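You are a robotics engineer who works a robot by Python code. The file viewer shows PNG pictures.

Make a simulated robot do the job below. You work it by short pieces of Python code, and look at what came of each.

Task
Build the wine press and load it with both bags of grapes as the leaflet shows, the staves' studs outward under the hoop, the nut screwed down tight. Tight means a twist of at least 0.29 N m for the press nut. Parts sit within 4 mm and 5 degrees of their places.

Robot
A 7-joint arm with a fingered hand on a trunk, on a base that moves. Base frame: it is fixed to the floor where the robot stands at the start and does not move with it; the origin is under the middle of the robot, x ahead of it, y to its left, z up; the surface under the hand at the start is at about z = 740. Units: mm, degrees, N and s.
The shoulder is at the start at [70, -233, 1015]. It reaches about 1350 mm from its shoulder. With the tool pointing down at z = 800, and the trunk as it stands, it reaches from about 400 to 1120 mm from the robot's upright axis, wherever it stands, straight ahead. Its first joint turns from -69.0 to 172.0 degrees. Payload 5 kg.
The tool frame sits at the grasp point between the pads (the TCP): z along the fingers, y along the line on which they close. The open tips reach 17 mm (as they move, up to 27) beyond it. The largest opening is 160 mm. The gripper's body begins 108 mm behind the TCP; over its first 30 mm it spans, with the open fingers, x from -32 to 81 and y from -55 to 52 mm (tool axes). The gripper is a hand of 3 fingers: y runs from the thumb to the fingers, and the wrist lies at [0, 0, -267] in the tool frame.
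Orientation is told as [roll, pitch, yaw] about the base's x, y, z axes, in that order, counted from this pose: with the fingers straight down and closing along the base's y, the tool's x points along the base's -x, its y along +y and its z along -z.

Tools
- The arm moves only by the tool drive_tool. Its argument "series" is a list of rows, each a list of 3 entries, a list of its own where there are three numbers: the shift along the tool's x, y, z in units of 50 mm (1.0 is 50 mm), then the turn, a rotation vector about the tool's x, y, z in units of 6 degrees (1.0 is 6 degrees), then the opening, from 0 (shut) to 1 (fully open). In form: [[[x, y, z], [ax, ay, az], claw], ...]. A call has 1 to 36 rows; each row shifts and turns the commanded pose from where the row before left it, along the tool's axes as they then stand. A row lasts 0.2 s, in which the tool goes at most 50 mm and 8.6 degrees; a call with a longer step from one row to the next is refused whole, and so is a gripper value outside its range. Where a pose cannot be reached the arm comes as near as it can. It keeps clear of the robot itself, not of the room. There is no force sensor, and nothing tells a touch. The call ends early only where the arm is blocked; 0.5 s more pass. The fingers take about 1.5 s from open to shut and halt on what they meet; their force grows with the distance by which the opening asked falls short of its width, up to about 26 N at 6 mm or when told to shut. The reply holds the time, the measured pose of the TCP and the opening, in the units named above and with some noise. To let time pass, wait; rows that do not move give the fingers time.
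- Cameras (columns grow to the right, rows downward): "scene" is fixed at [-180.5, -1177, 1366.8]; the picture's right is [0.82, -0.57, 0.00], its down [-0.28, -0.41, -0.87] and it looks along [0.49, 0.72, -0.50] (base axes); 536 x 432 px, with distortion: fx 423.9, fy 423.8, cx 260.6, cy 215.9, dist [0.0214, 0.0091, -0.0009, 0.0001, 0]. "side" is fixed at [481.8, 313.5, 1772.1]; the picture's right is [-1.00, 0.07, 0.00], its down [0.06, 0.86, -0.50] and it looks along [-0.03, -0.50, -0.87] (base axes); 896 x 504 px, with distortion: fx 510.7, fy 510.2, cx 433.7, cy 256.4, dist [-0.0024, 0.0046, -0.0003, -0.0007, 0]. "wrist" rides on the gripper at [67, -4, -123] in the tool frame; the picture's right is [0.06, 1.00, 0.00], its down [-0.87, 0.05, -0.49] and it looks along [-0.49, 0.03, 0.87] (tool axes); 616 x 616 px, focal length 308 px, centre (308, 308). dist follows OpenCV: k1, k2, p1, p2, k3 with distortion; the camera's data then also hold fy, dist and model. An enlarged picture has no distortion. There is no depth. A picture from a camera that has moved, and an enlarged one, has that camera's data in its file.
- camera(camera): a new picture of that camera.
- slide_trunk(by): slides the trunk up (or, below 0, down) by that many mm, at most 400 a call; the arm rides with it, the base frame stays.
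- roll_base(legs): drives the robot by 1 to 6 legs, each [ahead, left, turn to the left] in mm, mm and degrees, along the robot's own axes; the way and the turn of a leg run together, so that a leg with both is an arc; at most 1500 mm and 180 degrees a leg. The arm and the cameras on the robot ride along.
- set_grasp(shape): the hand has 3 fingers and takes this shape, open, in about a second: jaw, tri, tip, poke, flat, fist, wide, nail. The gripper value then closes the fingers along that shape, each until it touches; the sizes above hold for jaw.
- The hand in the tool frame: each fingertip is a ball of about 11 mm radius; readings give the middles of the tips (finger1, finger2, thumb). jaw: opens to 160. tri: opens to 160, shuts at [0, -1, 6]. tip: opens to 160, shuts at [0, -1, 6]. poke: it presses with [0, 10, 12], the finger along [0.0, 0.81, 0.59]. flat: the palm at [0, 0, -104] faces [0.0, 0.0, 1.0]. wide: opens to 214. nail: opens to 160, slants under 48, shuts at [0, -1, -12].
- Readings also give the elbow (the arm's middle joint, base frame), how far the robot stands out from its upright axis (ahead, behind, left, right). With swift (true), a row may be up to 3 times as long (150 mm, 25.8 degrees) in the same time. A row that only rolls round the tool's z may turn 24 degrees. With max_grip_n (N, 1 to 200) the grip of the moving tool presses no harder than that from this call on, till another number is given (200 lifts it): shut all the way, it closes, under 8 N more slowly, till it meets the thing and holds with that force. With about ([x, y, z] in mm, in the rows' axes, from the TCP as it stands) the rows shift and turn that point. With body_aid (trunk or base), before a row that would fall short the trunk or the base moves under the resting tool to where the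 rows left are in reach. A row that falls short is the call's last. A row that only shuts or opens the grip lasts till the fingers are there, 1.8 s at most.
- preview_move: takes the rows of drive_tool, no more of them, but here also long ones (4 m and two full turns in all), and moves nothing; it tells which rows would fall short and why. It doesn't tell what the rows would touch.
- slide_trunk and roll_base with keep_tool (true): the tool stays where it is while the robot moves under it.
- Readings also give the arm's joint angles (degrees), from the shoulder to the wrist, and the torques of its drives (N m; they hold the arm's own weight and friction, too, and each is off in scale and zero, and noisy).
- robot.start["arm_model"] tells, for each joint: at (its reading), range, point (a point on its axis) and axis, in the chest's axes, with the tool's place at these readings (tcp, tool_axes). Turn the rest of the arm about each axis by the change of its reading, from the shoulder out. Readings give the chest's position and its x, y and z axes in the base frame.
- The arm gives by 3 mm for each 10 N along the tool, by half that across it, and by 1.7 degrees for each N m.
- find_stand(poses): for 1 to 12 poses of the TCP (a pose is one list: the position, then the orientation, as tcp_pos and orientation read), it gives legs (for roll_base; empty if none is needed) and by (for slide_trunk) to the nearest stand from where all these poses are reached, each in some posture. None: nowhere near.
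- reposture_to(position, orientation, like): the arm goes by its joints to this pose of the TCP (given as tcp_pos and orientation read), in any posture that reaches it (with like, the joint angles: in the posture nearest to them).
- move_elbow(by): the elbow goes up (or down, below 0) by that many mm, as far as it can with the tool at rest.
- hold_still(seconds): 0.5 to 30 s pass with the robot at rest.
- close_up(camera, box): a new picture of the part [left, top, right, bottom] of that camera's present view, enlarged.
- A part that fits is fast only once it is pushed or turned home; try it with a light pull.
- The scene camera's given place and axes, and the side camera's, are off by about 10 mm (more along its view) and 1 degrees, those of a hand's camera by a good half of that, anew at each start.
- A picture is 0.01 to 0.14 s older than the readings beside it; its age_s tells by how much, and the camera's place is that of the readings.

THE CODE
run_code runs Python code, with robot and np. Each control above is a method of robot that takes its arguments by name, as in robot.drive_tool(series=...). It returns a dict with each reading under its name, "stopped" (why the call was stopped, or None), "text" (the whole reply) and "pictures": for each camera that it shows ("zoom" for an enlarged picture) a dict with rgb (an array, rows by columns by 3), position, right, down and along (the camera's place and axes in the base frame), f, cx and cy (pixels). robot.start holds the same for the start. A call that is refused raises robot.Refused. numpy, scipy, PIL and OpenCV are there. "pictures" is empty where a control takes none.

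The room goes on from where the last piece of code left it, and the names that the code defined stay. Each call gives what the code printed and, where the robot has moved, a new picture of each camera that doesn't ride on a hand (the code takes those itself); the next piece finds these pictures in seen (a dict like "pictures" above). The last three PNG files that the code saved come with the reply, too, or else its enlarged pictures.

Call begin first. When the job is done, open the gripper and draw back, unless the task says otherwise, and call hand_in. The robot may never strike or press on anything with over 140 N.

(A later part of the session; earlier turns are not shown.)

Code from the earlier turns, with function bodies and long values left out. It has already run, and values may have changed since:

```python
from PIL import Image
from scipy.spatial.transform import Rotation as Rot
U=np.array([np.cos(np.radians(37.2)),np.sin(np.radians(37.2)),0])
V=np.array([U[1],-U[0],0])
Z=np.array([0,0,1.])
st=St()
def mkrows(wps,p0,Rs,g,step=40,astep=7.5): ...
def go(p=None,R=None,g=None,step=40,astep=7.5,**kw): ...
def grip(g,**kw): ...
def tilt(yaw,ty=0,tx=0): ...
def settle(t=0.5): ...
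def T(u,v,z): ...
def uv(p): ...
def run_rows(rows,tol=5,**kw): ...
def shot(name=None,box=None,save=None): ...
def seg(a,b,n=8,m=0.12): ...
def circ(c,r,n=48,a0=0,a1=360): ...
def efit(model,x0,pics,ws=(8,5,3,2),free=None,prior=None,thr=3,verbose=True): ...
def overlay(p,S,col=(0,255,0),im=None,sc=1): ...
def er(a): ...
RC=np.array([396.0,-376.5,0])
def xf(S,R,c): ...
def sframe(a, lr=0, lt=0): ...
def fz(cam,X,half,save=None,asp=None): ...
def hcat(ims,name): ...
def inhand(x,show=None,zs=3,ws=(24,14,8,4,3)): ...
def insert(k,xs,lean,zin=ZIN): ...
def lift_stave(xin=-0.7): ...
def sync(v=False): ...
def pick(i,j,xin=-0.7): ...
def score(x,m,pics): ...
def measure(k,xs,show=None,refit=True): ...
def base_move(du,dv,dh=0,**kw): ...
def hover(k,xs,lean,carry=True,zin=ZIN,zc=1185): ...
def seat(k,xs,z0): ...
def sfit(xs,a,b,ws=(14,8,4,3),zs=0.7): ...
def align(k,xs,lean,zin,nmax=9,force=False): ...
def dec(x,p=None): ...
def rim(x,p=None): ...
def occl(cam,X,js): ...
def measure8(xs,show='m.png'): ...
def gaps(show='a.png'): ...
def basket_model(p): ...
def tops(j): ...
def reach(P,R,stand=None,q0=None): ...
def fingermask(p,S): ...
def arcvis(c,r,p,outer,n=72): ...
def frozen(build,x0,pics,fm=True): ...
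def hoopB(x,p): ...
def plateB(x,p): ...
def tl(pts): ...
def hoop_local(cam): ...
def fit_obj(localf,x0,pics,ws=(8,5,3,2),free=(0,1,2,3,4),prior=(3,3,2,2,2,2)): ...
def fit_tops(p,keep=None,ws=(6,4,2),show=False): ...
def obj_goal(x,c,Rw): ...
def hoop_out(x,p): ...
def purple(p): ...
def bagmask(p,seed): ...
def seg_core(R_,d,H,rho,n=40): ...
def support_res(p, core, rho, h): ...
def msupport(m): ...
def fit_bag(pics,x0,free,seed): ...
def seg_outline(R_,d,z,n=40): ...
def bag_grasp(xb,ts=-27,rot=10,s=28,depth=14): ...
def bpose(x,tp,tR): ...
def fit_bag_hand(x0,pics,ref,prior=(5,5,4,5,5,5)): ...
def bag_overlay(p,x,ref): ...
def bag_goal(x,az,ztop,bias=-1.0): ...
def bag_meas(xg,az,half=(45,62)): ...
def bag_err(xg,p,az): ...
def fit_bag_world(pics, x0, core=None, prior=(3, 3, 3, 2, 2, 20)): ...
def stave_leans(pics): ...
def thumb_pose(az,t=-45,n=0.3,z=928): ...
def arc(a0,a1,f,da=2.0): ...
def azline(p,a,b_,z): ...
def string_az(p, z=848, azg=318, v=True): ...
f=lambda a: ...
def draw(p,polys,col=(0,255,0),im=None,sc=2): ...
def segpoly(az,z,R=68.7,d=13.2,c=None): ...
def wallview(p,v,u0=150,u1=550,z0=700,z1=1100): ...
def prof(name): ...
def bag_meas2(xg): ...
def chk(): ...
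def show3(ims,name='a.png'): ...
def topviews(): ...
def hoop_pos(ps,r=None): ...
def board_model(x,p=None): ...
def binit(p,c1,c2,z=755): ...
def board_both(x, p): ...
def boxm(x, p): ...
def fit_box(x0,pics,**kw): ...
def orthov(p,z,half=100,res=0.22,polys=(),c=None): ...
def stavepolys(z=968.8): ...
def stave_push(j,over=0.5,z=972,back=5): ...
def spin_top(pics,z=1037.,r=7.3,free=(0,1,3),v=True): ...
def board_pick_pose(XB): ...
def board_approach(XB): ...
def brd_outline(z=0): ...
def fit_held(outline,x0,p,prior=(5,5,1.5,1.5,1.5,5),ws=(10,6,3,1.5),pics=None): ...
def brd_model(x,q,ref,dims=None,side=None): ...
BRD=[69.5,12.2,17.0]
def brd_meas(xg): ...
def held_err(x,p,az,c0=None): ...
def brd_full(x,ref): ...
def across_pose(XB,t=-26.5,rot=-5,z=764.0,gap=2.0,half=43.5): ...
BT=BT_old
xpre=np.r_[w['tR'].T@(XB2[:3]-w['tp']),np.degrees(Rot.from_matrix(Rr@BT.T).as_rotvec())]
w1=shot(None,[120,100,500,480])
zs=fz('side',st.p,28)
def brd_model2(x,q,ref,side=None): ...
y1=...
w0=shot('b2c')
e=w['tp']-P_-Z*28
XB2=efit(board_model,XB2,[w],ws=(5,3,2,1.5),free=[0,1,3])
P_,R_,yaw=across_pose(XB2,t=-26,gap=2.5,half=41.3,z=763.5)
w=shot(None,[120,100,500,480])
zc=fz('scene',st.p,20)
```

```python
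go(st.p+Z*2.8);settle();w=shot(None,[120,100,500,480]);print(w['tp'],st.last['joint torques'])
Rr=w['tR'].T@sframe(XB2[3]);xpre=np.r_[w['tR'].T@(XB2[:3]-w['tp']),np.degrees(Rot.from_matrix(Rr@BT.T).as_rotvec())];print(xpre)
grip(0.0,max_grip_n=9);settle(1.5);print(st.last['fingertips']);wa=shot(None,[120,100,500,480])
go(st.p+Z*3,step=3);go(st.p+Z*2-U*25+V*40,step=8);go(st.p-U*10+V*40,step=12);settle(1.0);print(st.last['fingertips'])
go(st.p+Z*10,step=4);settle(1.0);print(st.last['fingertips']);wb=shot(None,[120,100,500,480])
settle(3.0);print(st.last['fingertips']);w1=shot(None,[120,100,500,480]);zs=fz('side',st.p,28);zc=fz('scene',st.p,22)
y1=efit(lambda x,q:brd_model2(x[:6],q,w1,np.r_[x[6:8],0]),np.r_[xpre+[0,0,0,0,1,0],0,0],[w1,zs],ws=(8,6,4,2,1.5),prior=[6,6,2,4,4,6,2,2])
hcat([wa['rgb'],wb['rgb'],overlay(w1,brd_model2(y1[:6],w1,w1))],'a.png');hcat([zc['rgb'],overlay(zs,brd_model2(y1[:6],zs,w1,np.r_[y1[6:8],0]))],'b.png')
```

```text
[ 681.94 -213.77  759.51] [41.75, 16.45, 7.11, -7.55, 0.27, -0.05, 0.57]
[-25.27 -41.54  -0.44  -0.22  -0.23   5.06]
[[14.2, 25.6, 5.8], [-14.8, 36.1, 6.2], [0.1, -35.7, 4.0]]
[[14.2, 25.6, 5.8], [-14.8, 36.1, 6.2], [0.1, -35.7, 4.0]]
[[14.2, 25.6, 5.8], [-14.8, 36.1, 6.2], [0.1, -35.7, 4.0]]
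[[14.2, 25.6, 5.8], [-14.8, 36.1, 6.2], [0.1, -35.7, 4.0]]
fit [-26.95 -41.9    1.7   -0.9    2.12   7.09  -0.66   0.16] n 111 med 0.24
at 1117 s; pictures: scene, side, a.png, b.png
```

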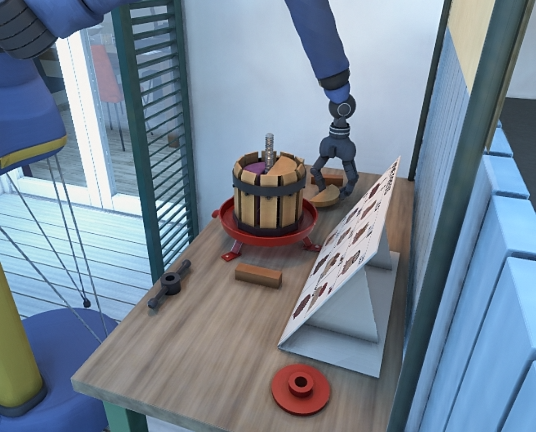

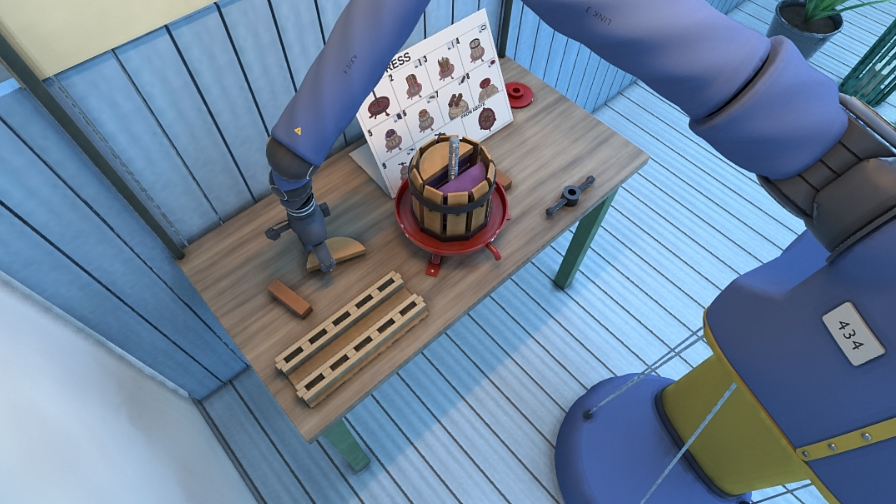

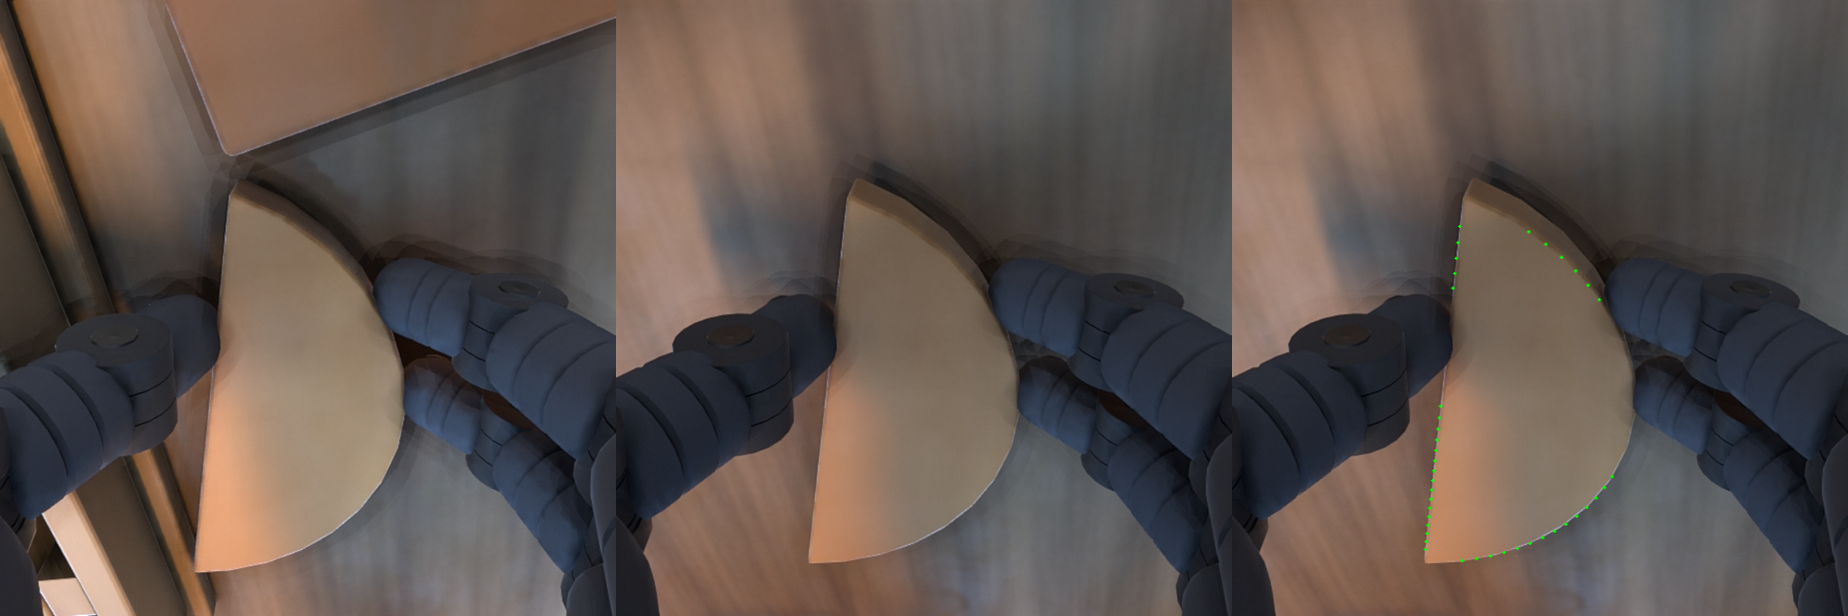

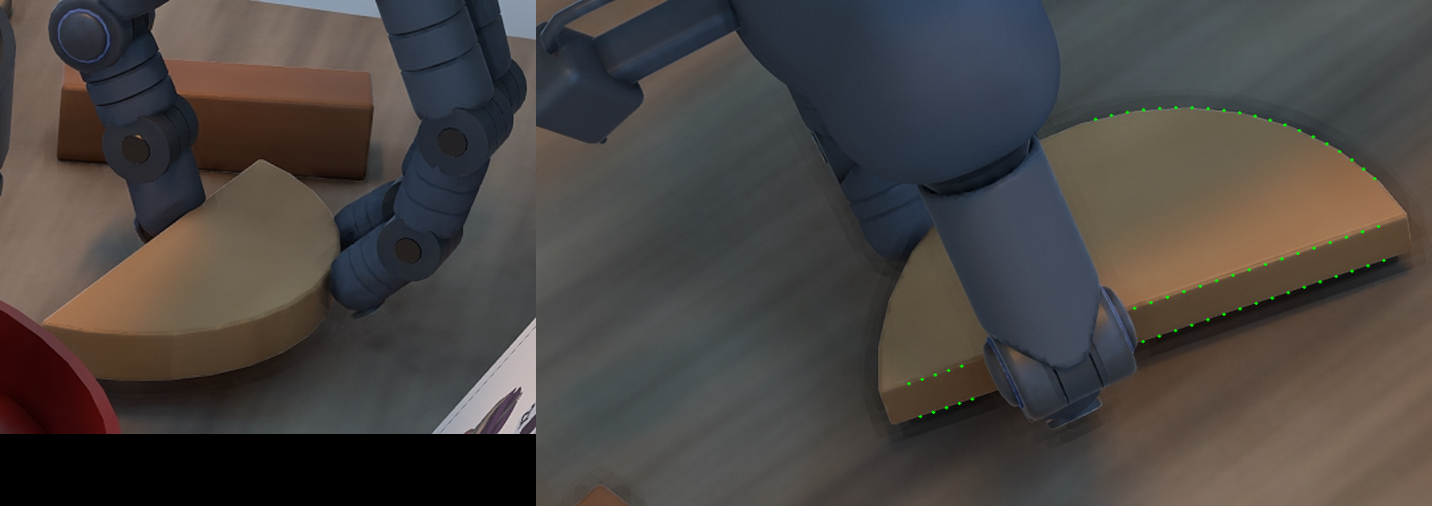

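```python
xg=y1[:6].copy()
Pg,Rg=bag_goal(xg,127.05,1075,bias=0);yg=np.degrees(np.arctan2(Rg[1,1],Rg[0,1]))-90;print(yg,uv(Pg))
go(T(345,700,795),step=15)
def slow_turn(p,y0,y1,astep=6):
    n=int(max(1,np.ceil(abs(y1-y0)/90)));p0=st.p.copy()
    wps=[(p0+(np.array(p)-p0)*(i+1)/n,tilt(y0+(y1-y0)*(i+1)/n)) for i in range(n)]
    rows,_,_=mkrows(wps,st.p,st.R,st.g,25,astep);st.yaw=y1;return run_rows(rows)
slow_turn(T(345,700,795),st.yaw,yg);settle();print(st.last['fingertips'])
def brd_meas2(xg):
    w=shot(None,[120,100,500,480]);x=efit(lambda x,q:brd_model2(x,q,w),xg,[w],ws=(5,3,2,1.5),prior=[4,4,1,1,2,4]);return x,w
xg,w=brd_meas2(xg)
assert st.last['opening']>40
go(T(330,640,1075),step=25);Pg,Rg=bag_goal(xg,127.05,1075,bias=0);go(Pg,Rg,step=25);settle();sync()
xg,w=brd_meas2(xg);Pg,Rg=bag_goal(xg,127.05,1065,bias=0.5);go(Pg,Rg);settle();w=shot(None,[120,100,500,480]);print(held_err(xg,w,127.05),st.last['fingertips'])
c1=fz('side',RC+Z*1020,34);c2=fz('scene',RC+Z*1020,40)
show3([overlay(q,brd_full(xg,w)) for q in (w,c1,c2)])
```

```text
44.12370013491201 [  55.95  500.97 1074.98]
[[14.2, 25.6, 5.8], [-15.0, 35.3, 5.4], [0.1, -35.7, 4.0]]
fit [-26.62 -42.24   1.5   -0.41   2.72   8.03] n 43 med 0.22
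fit [-26.95 -42.07   1.61   0.9    3.14   8.44] n 37 med 0.3
(array([  -0.91,    1.14, 1063.97]), array([ 0.17, -0.21, -0.28])) [[14.4, 23.6, 5.0], [-15.5, 35.0, 6.0], [0.1, -35.7, 4.0]]
at 1133 s; pictures: scene, side, a.png, b.png
```

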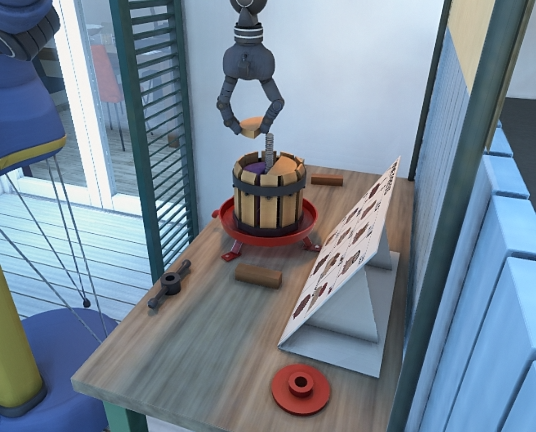

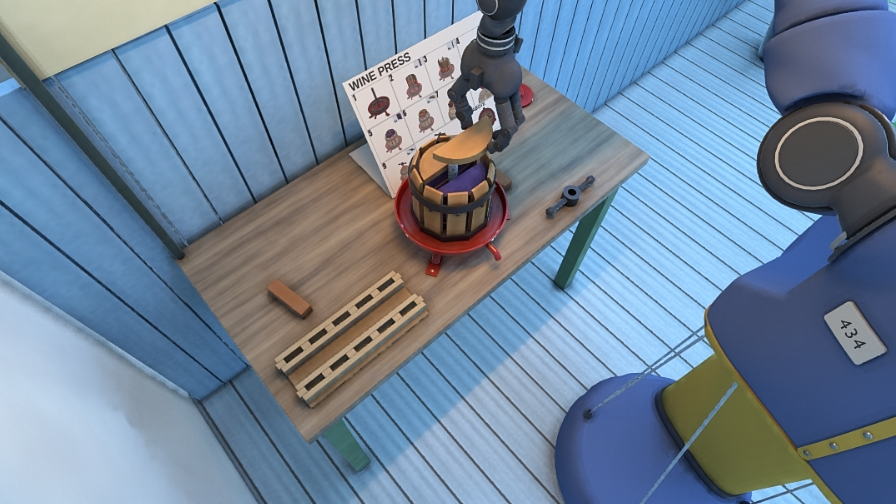

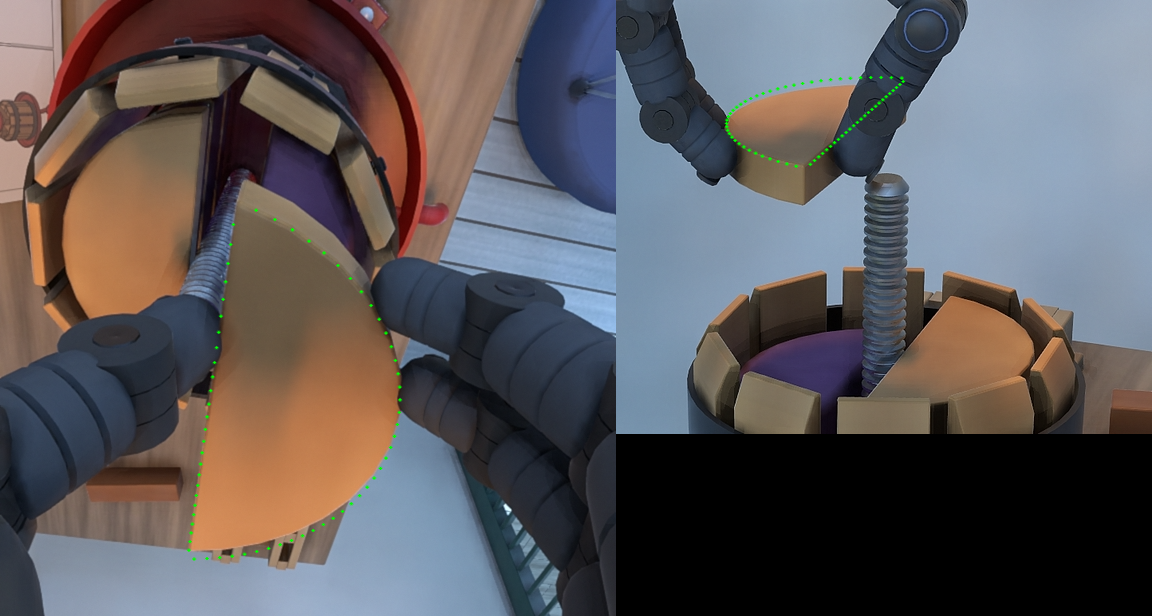

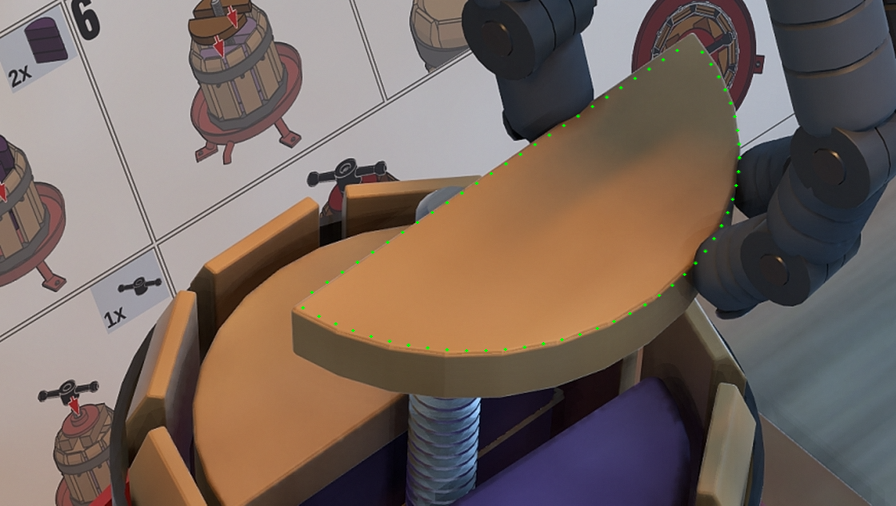

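```python
def brd_model3(x,q,ref):
    R_,d,h=BRD;R,c=bpose(x,ref['tp'],ref['tR'])
    if q is ref: S=[circ([0,0,0],R_,16,18,85),seg([-62,d,0],[-45,d,0],5,0.02),seg([-8,d,0],[62,d,0],16,0.02)]
    elif q is c1: S=[circ([0,0,0],R_,20,18,90),seg([-5,d,0],[62,d,0],16,0.02),circ([0,0,-h],R_,14,18,80)]
    else: S=[circ([0,0,0],R_,30,40,160),circ([0,0,-h],R_,8,130,162),seg([-64,d,0],[-45,d,0],6,0.02)]
    return xf(np.vstack(S),R,c)
xg=efit(lambda x,q:brd_model3(x,q,w),xg+[0,0,1,0,2.5,0],[w,c1,c2],ws=(6,4,2,1.5),prior=[4,4,3,3,4,4])
Pg,Rg=bag_goal(xg,127.05,1066,bias=0.3);go(Pg,Rg,astep=2)
Pg,Rg=bag_goal(xg,127.05,1002,bias=0);go(Pg,Rg,step=10);settle();w=shot(None,[120,100,500,480])
c1=fz('side',RC+Z*985,32);c2=fz('scene',RC+Z*985,38)
xg=efit(lambda x,q:brd_model3(x,q,w),xg,[w,c1,c2],ws=(6,4,2,1.5),prior=[4,4,3,3,4,4]);print(held_err(xg,w,127.05),st.last['fingertips'],w['tp']-Pg,st.last['joint torques'])
print([ (w['tp']+w['tR']@q)[2].round(1) for q in st.last['fingertips']])
show3([overlay(q,brd_full(xg,w)) for q in (w,c1,c2)])
```

```text
fit [-26.01 -42.06   1.66   1.91   4.82   8.72] n 112 med 0.49
fit [-26.73 -42.74   3.97   0.27   5.04   9.01] n 130 med 0.63
(array([  0.47,  -0.82, 998.63]), array([ 1.6 ,  0.37, -0.32])) [[14.4, 23.6, 5.0], [-15.5, 35.0, 6.0], [0.0, -37.0, 5.5]] [-0.21 -0.5  -1.12] [3.7, 31.14, 12.34, -6.09, 0.48, -0.05, 0.58]
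[np.float64(995.8), np.float64(997.7), np.float64(995.0)]
at 1136 s; pictures: scene, side, a.png, b.png
```

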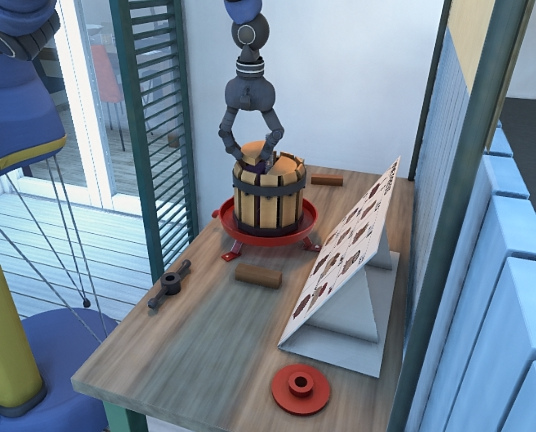

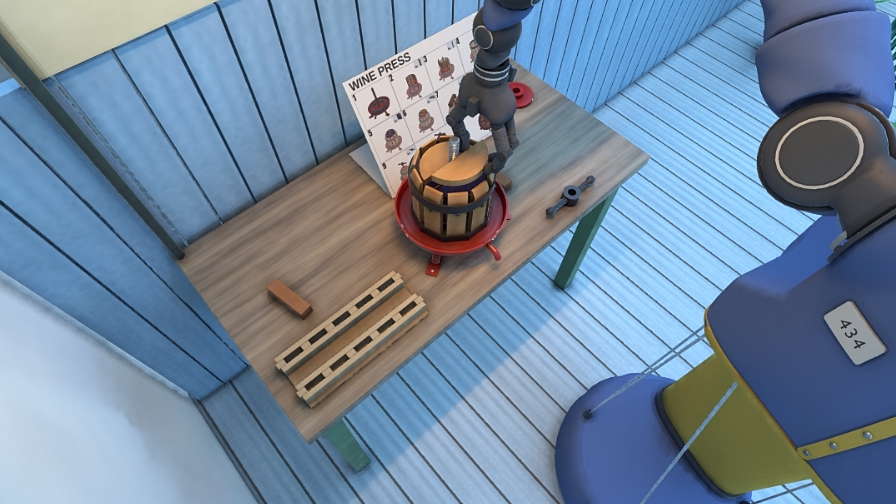

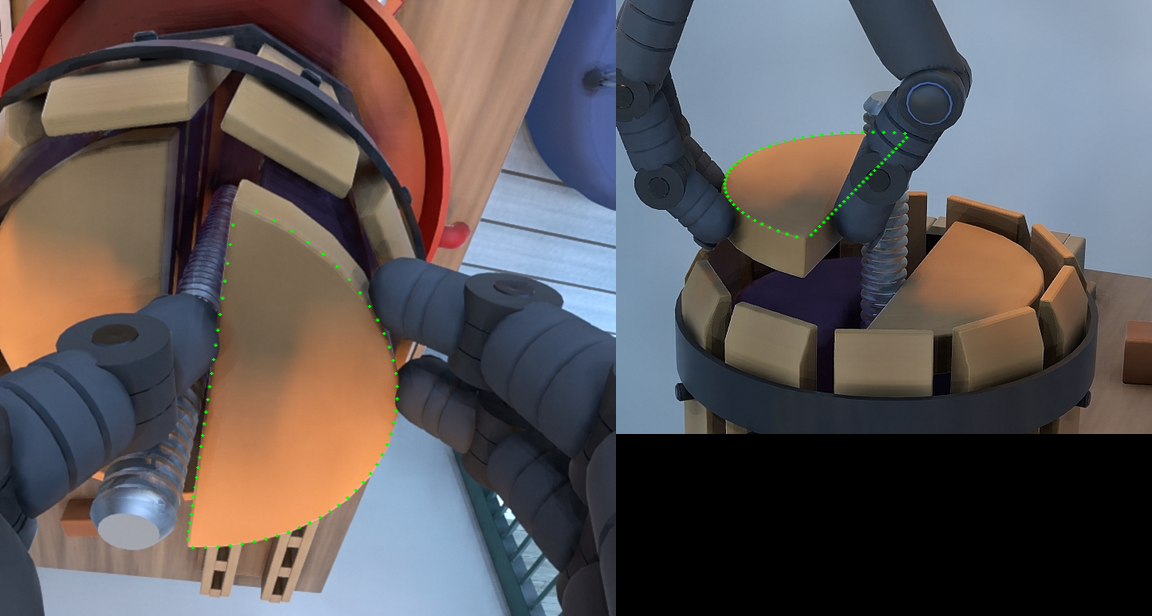

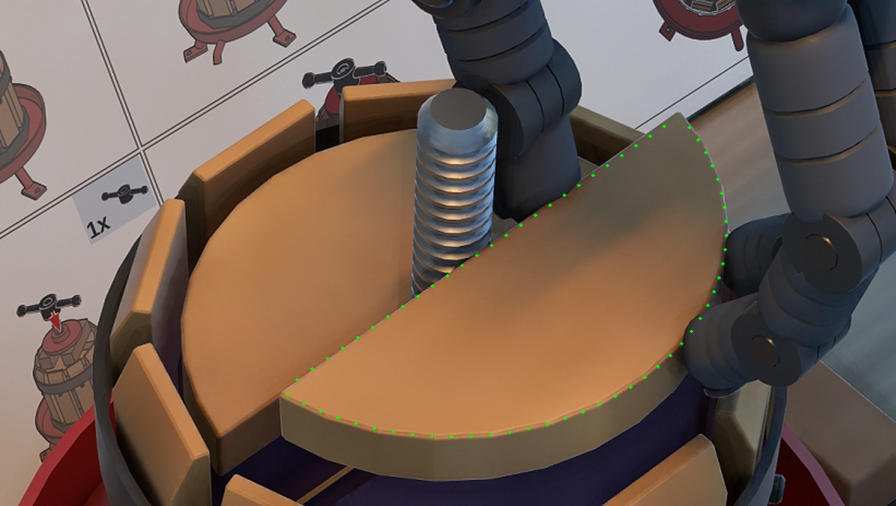

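```python
go(st.p+er(127.05)*0.6-Z*8,step=4);go(st.p-Z*5.2,step=3);settle();w=shot(None,[120,100,500,480]);print(held_err(xg,w,127.05),[ (w['tp']+w['tR']@q)[2].round(1) for q in st.last['fingertips']],st.last['joint torques'])
grip(0.62);settle(1.0);w2=shot(None,[120,100,500,480])
go(st.p+Z*70-U*5,step=15);go(np.r_[st.p[:2],1130],tilt(44),g=1.0);st.yaw=44
ps=topviews()
hcat([w['rgb'],w2['rgb']],'a.png')
hcat([orthov(q,962,polys=[segpoly(307.05,0,69.5,12.2),segpoly(127.05,0,69.5,12.2)]) for q in ps],'b.png')
```

```text
(array([  0.3 ,   0.58, 984.45]), array([ 1.69,  0.4 , -0.2 ])) [np.float64(981.8), np.float64(983.6), np.float64(980.8)] [3.74, 31.65, 12.16, -5.14, 0.51, -0.02, 0.59]
at 1150 s; pictures: scene, side, a.png, b.png
```

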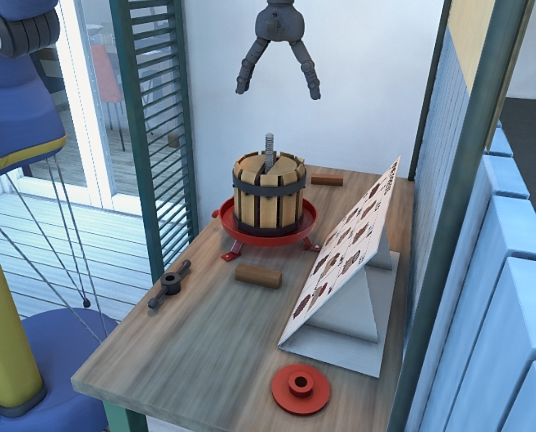

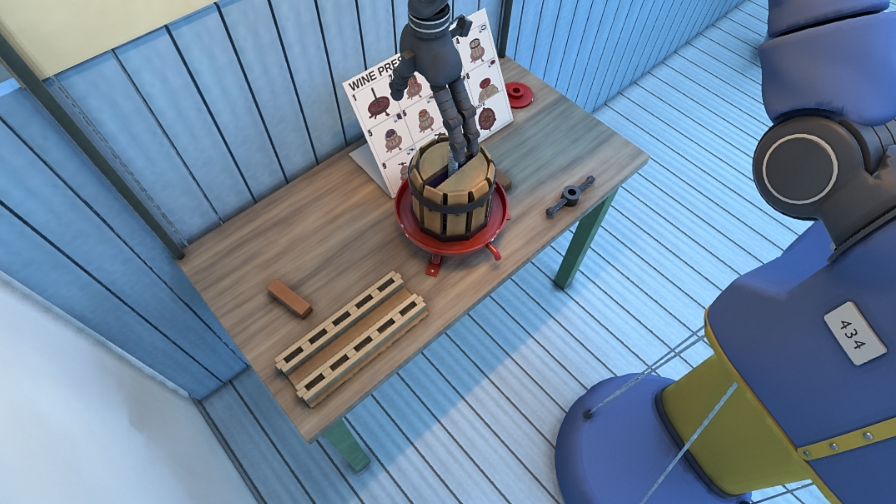

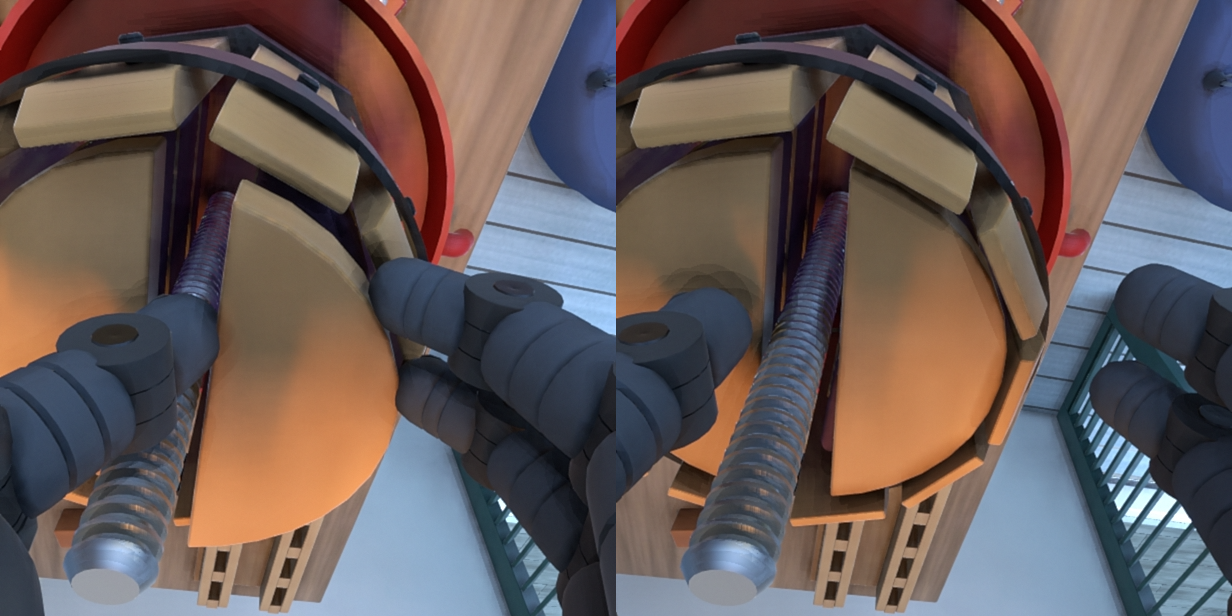

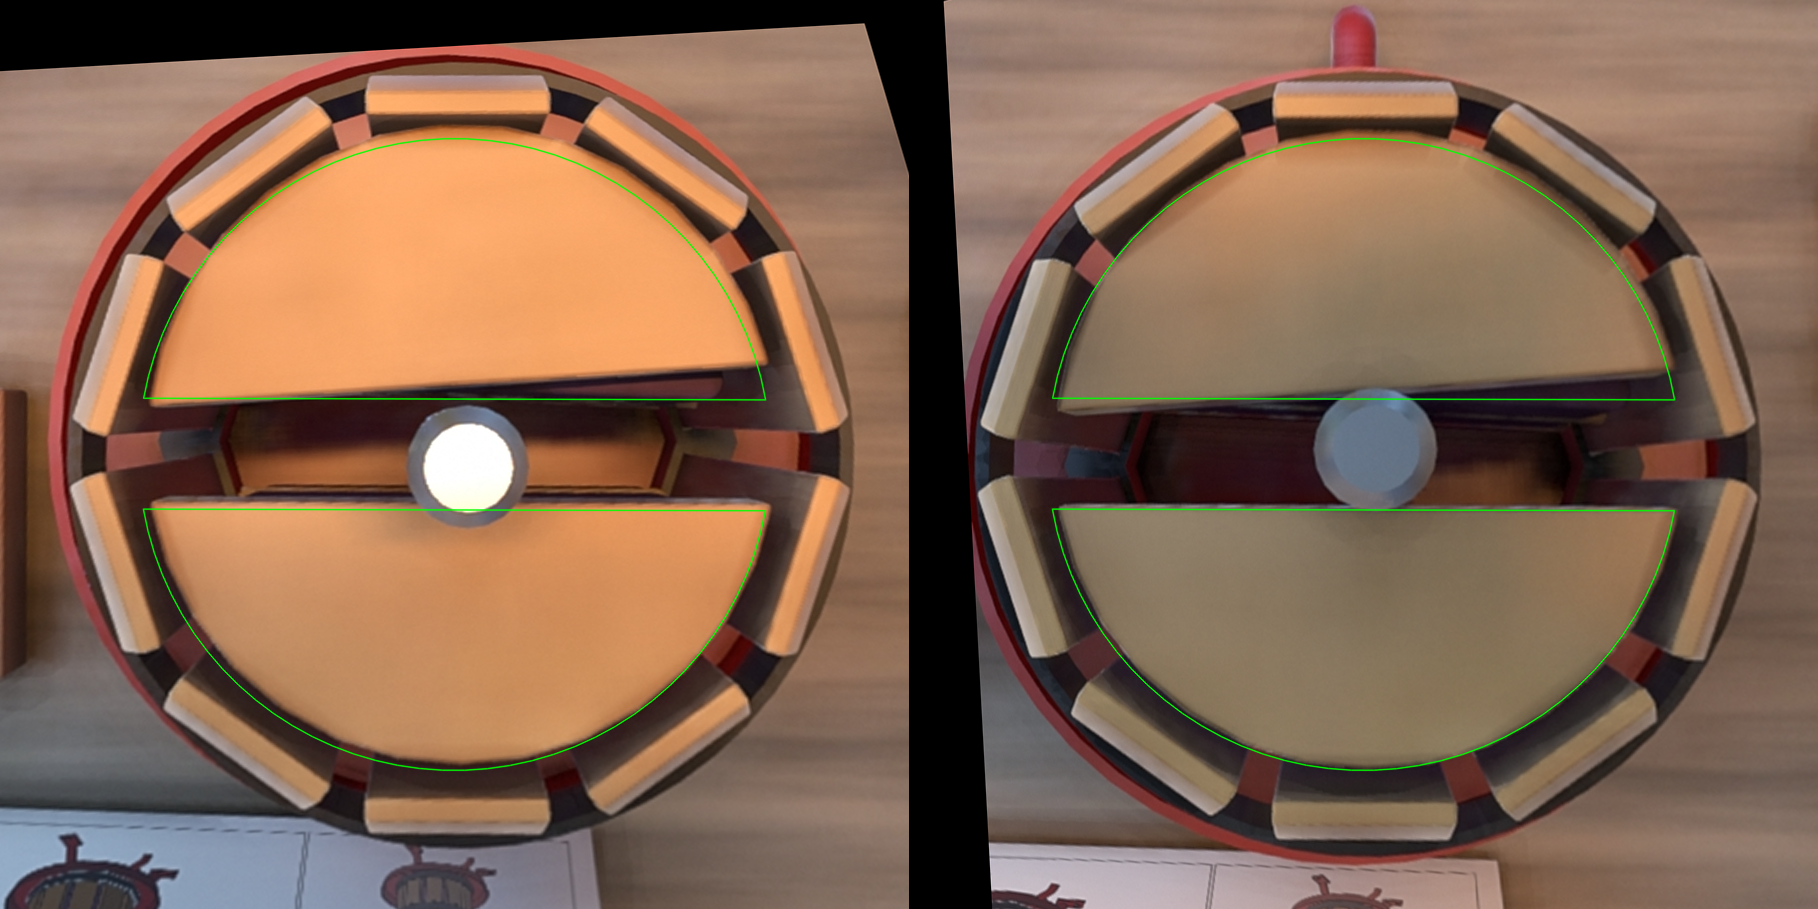

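```python
def fit_boards(ps,x1=None,x2=None,v=True):
    out=[]
    for az0,x0 in ((307.05,x1),(127.05,x2)):
        m=lambda x,q:xf(np.vstack([circ([0,0,0],69.2,40,20,163),seg([-64,12.5,0],[-16,12.5,0],14,0.02),seg([16,12.5,0],[64,12.5,0],14,0.02)]),sframe(az0+x[2]),RC+sframe(az0)@[x[0],x[1],x[3]])
        x=efit(m,[0,0,0,962] if x0 is None else x0,ps,ws=(5,3,2),prior=[8,8,8,1],verbose=False);out.append(x)
        if v: print('board',az0,x.round(2))
    return out
xb1,xb2=fit_boards(ps,None,[1,2.5,4,962]);spin_top([ps[0]],1039.5);spin_top([ps[1]],1039.5)
Rf=sframe(127.05);R_=tilt(37.05);tipP=lambda t,n,z:RC+Rf@[t,n,z]-R_@[0,-92,5]
go(tipP(45,32,1100),R_);st.yaw=37;go(tipP(45,32,990),step=25);settle();sync();go(tipP(45,32,979),R_,step=6);settle()
wA=shot();print(wA['tp']-st.p,st.last['joint torques'])
for k in range(8):
    go(st.p-Z*1.0);settle();w=shot();tq=st.last['joint torques'];tip=w['tp']+w['tR']@st.last['fingertips'][2];print(k,(st.p[2]-5).round(1),tip[2].round(1),tq[3:])
    if tip[2]-(st.p[2]-5)>1.6+(wA['tp'][2]-wA['cmd'][0][2]): break
Image.fromarray(w['rgb']).save('a.png');Image.fromarray(fz('side',RC+Rf@[45,32,965],14)['rgb']).save('b.png')
```

```text
board 307.05 [ -1.44  -1.52  -0.09 962.82]
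board 127.05 [  1.39   2.22   4.12 962.34]
spindle top uv [ 0.64 -0.23] [1039.5     7.07]
spindle top uv [0.07 0.96] [1039.5     9.77]
[ 0.86 -1.11  0.16] [12.7, 33.5, 9.8, -5.12, 0.19, -0.07, 0.56]
0 978.0 978.5 [-5.01, 0.26, -0.15, 0.6]
1 977.0 976.9 [-5.31, 0.19, -0.08, 0.56]
2 976.0 977.2 [-4.87, 0.22, 0.0, 0.44]
3 975.0 976.2 [-5.49, 0.22, -0.05, 0.52]
4 974.0 975.7 [-5.5, 0.24, -0.02, 0.52]
5 973.0 973.8 [-4.9, 0.21, -0.07, 0.51]
6 972.0 972.9 [-5.15, 0.24, -0.06, 0.55]
7 971.0 972.4 [-4.78, 0.25, -0.07, 0.42]
at 1163 s; pictures: scene, side, a.png, b.png
```

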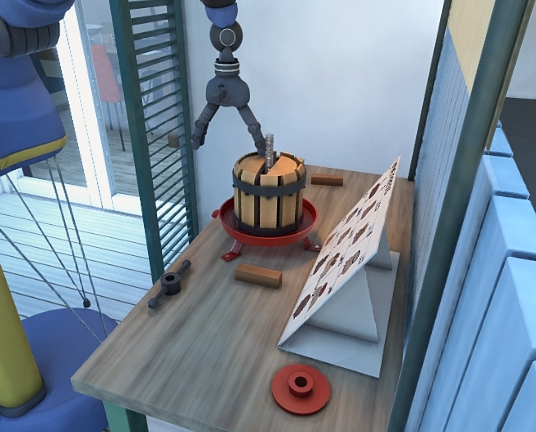

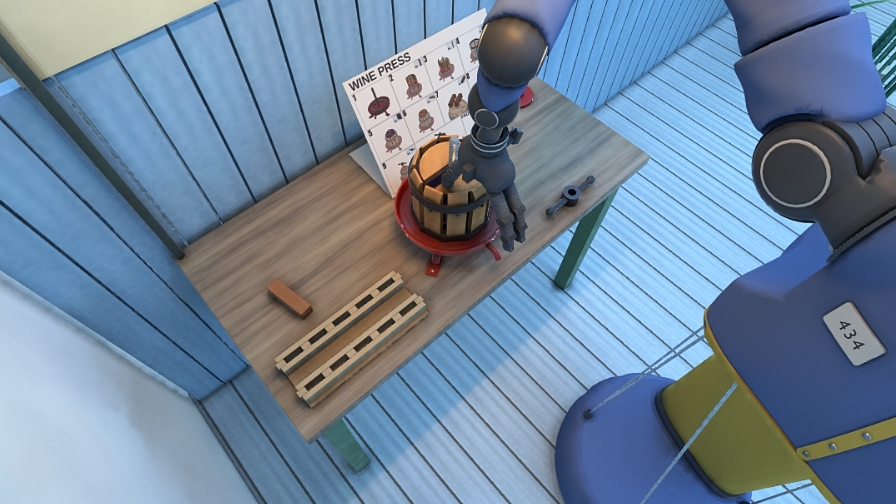

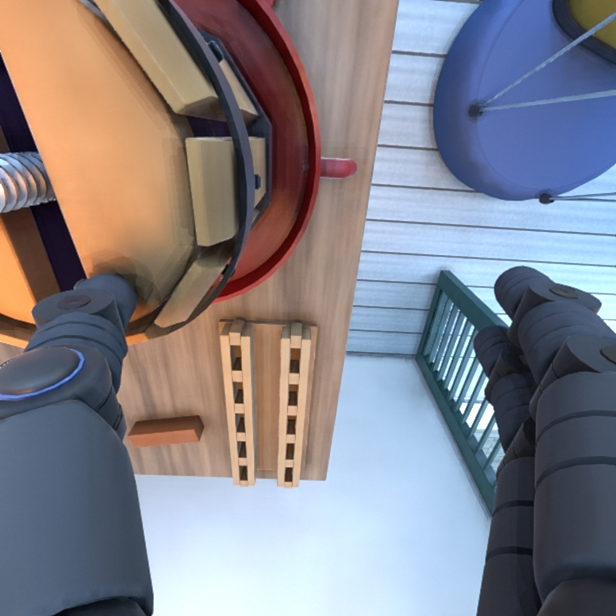

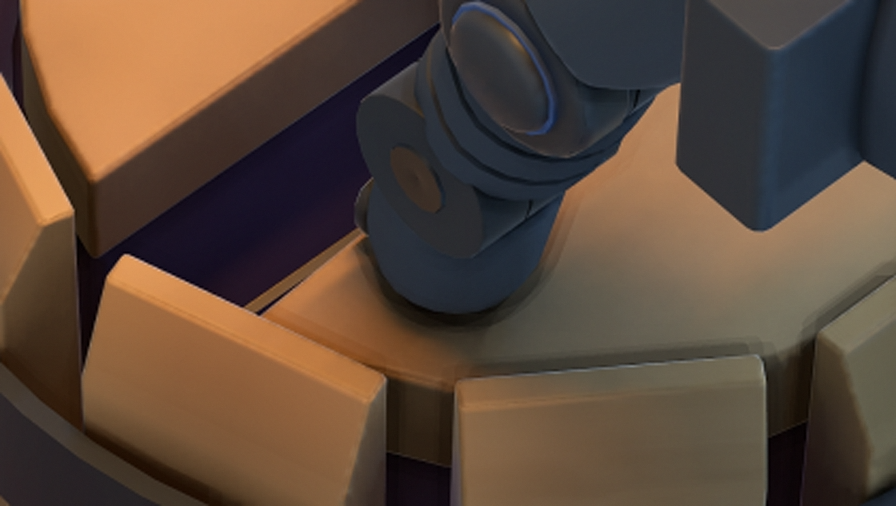

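```python
def tq_avg(n=3):
    a=[]
    for i in range(n): settle();a.append(st.last['joint torques'])
    return np.mean(a,0)
def edge_line(w,z=962.3,x0=(2.2,4.1)):
    m=lambda x,q:xf(seg([-40,12.5,0],[28,12.5,0],24,0.02),sframe(127.05+x[1]),RC+Rf@[0,x[0],z])
    return efit(m,x0,[w],ws=(8,5,3,2),verbose=False).round(2)
t0=tq_avg();w0=shot();l0=edge_line(w0);print(t0[3:],l0)
for k in range(5):
    go(st.p-Z*0.8);tq=tq_avg(2);w=shot();tip=w['tp']+w['tR']@st.last['fingertips'][2];print(k,(st.p[2]-5).round(1),tip[2].round(1),(tq-t0)[3:].round(2),edge_line(w))
    if np.abs(tq-t0)[4:6].max()>0.15: break
for k in range(3):
    go(st.p+Rf@[0.2,-2,0],step=1);tq=tq_avg(1);w=shot();tip=w['tp']+w['tR']@st.last['fingertips'][2];print('drag',((tip-RC)@Rf).round(1),(tq-t0)[3:].round(2),edge_line(w))
hcat([w0['rgb'],w['rgb']],'a.png')
```

```text
[-4.81  0.2  -0.07  0.54] [4.23 3.91]
0 970.2 971.1 [-0.48  0.03  0.11 -0.05] [5.04 3.88]
1 969.4 969.5 [-0.08  0.03  0.03  0.03] [5.31 3.89]
2 968.6 969.4 [-0.13 -0.03  0.   -0.02] [5.34 3.95]
3 967.8 970.0 [0.46 0.01 0.15 0.02] [ 3.57 10.56]
drag [ 44.7  28.9 968.8] [-0.32 -0.06 -0.    0.04] [3.72 4.11]
drag [ 45.1  28.2 968.3] [ 0.24  0.17 -0.05  0.07] [3.97 3.26]
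drag [ 46.4  26.4 968.9] [-0.4  -0.03 -0.05 -0.04] [4.61 3.14]
at 1175 s; pictures: scene, side, a.png
```

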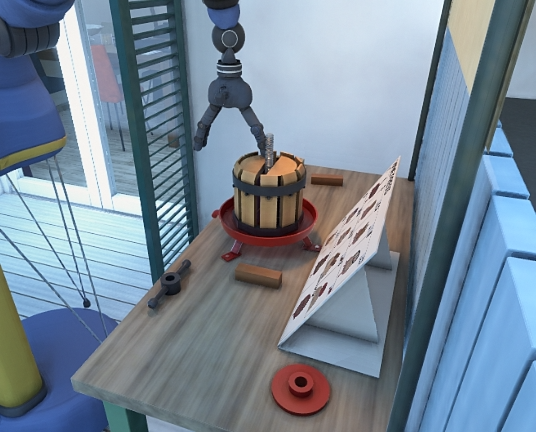

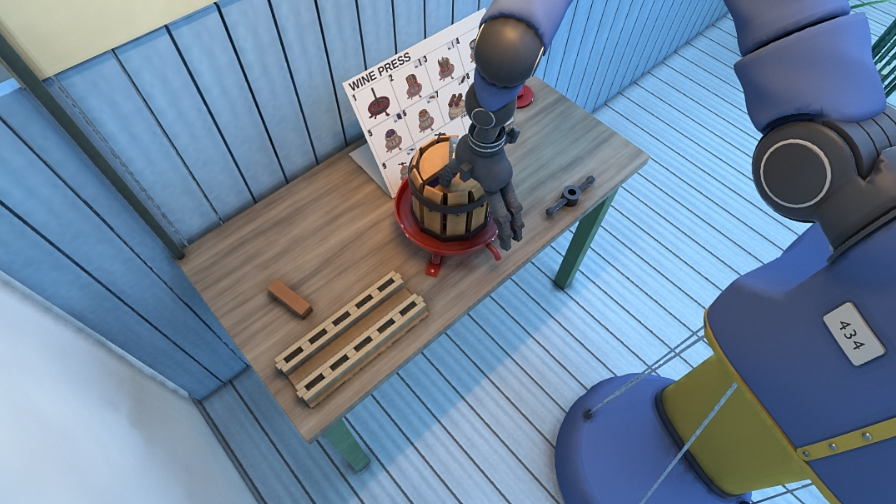

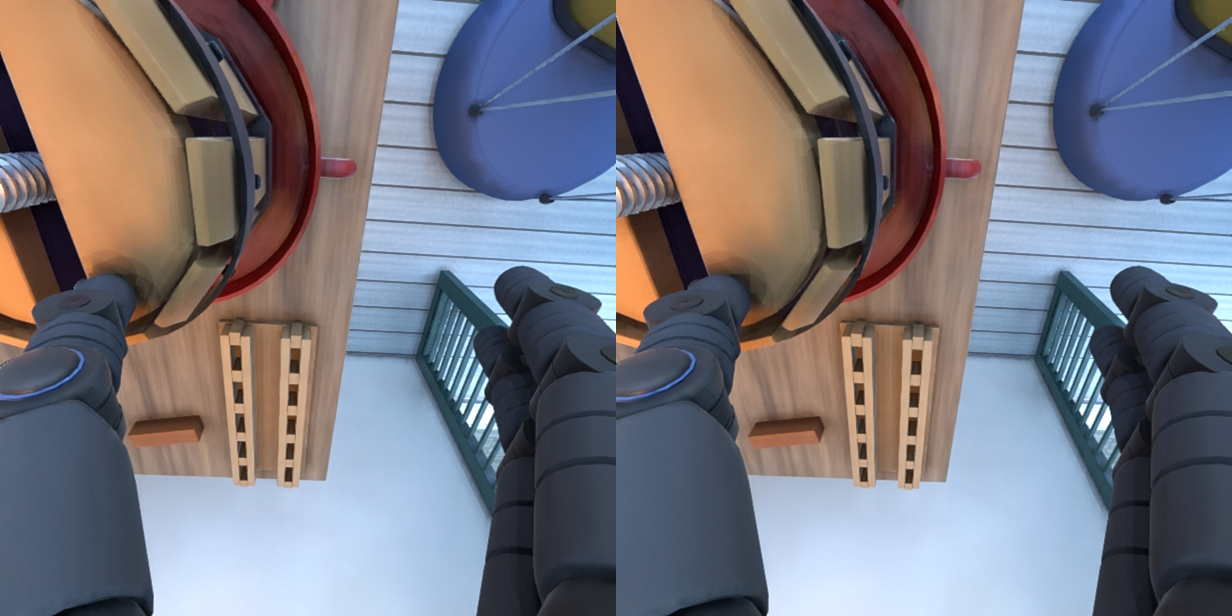

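```python
for z in (962,960,958): print(z,edge_line(wA,z),edge_line(w,z))
zc_=st.p[2]
go(st.p+Z*6,step=3);go(st.p+Rf@[-0.6,7.5,0],step=4);t0=tq_avg(2);w0=shot();print(edge_line(w0,959.3))
go(np.r_[st.p[:2],zc_-2.0],step=2);tq=tq_avg(2);w=shot();tip=w['tp']+w['tR']@st.last['fingertips'][2];print(((tip-RC)@Rf).round(1),(tq-t0)[3:].round(2),edge_line(w,959.3),st.last['fingertips'][2])
for k in range(3):
    go(st.p+Rf@[0.2,-2,0],step=1);tq=tq_avg(1);w=shot();tip=w['tp']+w['tR']@st.last['fingertips'][2];l=edge_line(w,959.3,(1,2));print('drag',((tip-RC)@Rf).round(1),(tq-t0)[3:].round(2),l)
    if l[1]<0.5: break
hcat([w0['rgb'],w['rgb']],'a.png')
```

```text
962 [3.25 3.91] [4.4  3.16]
960 [1.76 3.97] [2.89 3.19]
958 [0.29 3.98] [1.36 3.12]
[2.21 3.17]
[ 44.7  32.5 967.4] [ 1.34  0.15  0.16 -0.01] [2.14 3.23] [-0.2, -91.9, 5.5]
drag [ 45.8  30.1 968.5] [ 0.16  0.19 -0.2  -0.  ] [-0.3   3.32]
drag [ 46.1  29.1 968.7] [-0.07  0.11 -0.06  0.01] [-0.69  3.32]
drag [ 46.2  26.4 968.7] [ 0.08  0.14 -0.08 -0.06] [-1.62  2.88]
at 1185 s; pictures: scene, side, a.png
```

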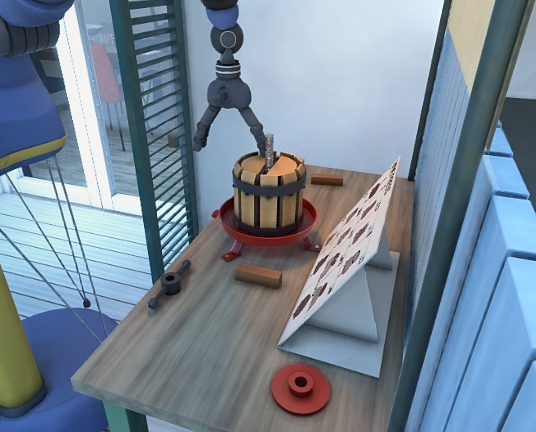

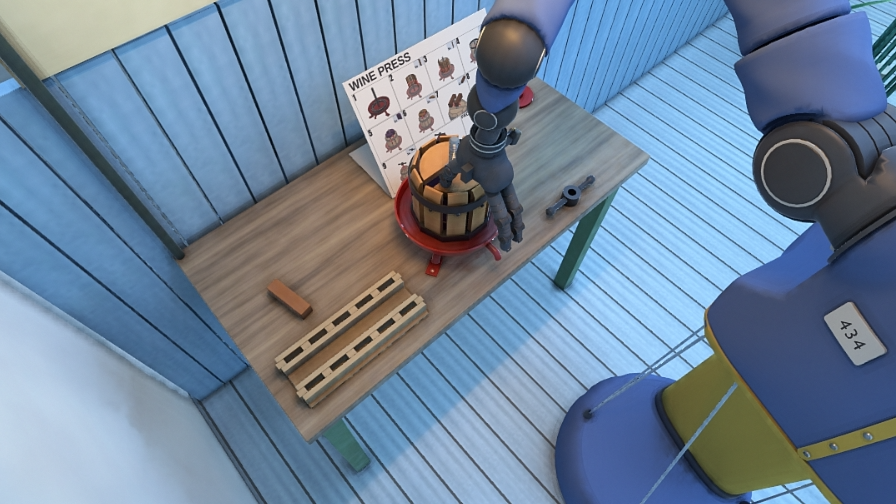

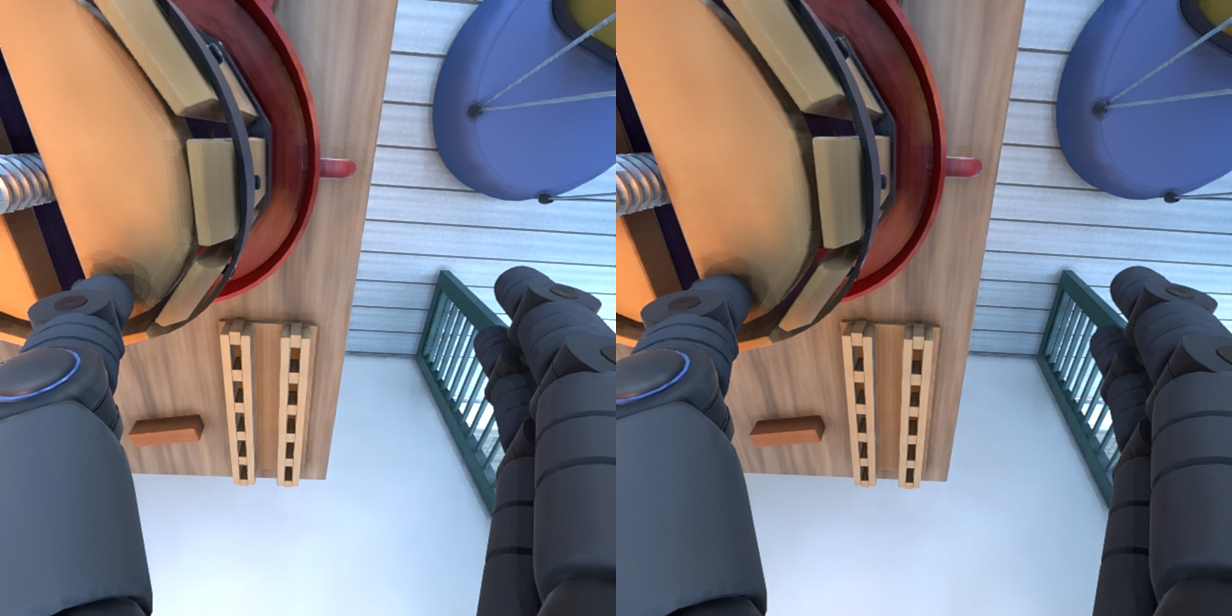

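```python
go(st.p+Rf@[0.2,-1.5,0],step=1);tq=tq_avg(1);w=shot();print((tq-t0)[3:].round(2),edge_line(w,959.3,(-1.5,2.2)))
go(st.p+Z*3,step=1);go(st.p+Z*6,step=3);settle();w=shot();print(edge_line(w,959.3,(0,2)))
go(st.p+Z*50,step=20);go(np.r_[st.p[:2],1130])
ps_old=ps;ps=topviews();xb1,xb2=fit_boards(ps,[0,0,0,959.5],[1,1,2,959.5])
hcat([orthov(q,959.5,polys=[segpoly(307.05,0,69.5,12.2),segpoly(127.05,0,69.5,12.2)]) for q in ps],'b.png')
```

```text
[-0.15  0.   -0.22 -0.03] [-1.8   2.76]
[0.22 2.81]
board 307.05 [ -0.96  -1.81   0.63 964.88]
board 127.05 [  0.35   0.55   2.02 964.69]
at 1197 s; pictures: scene, side, b.png
```

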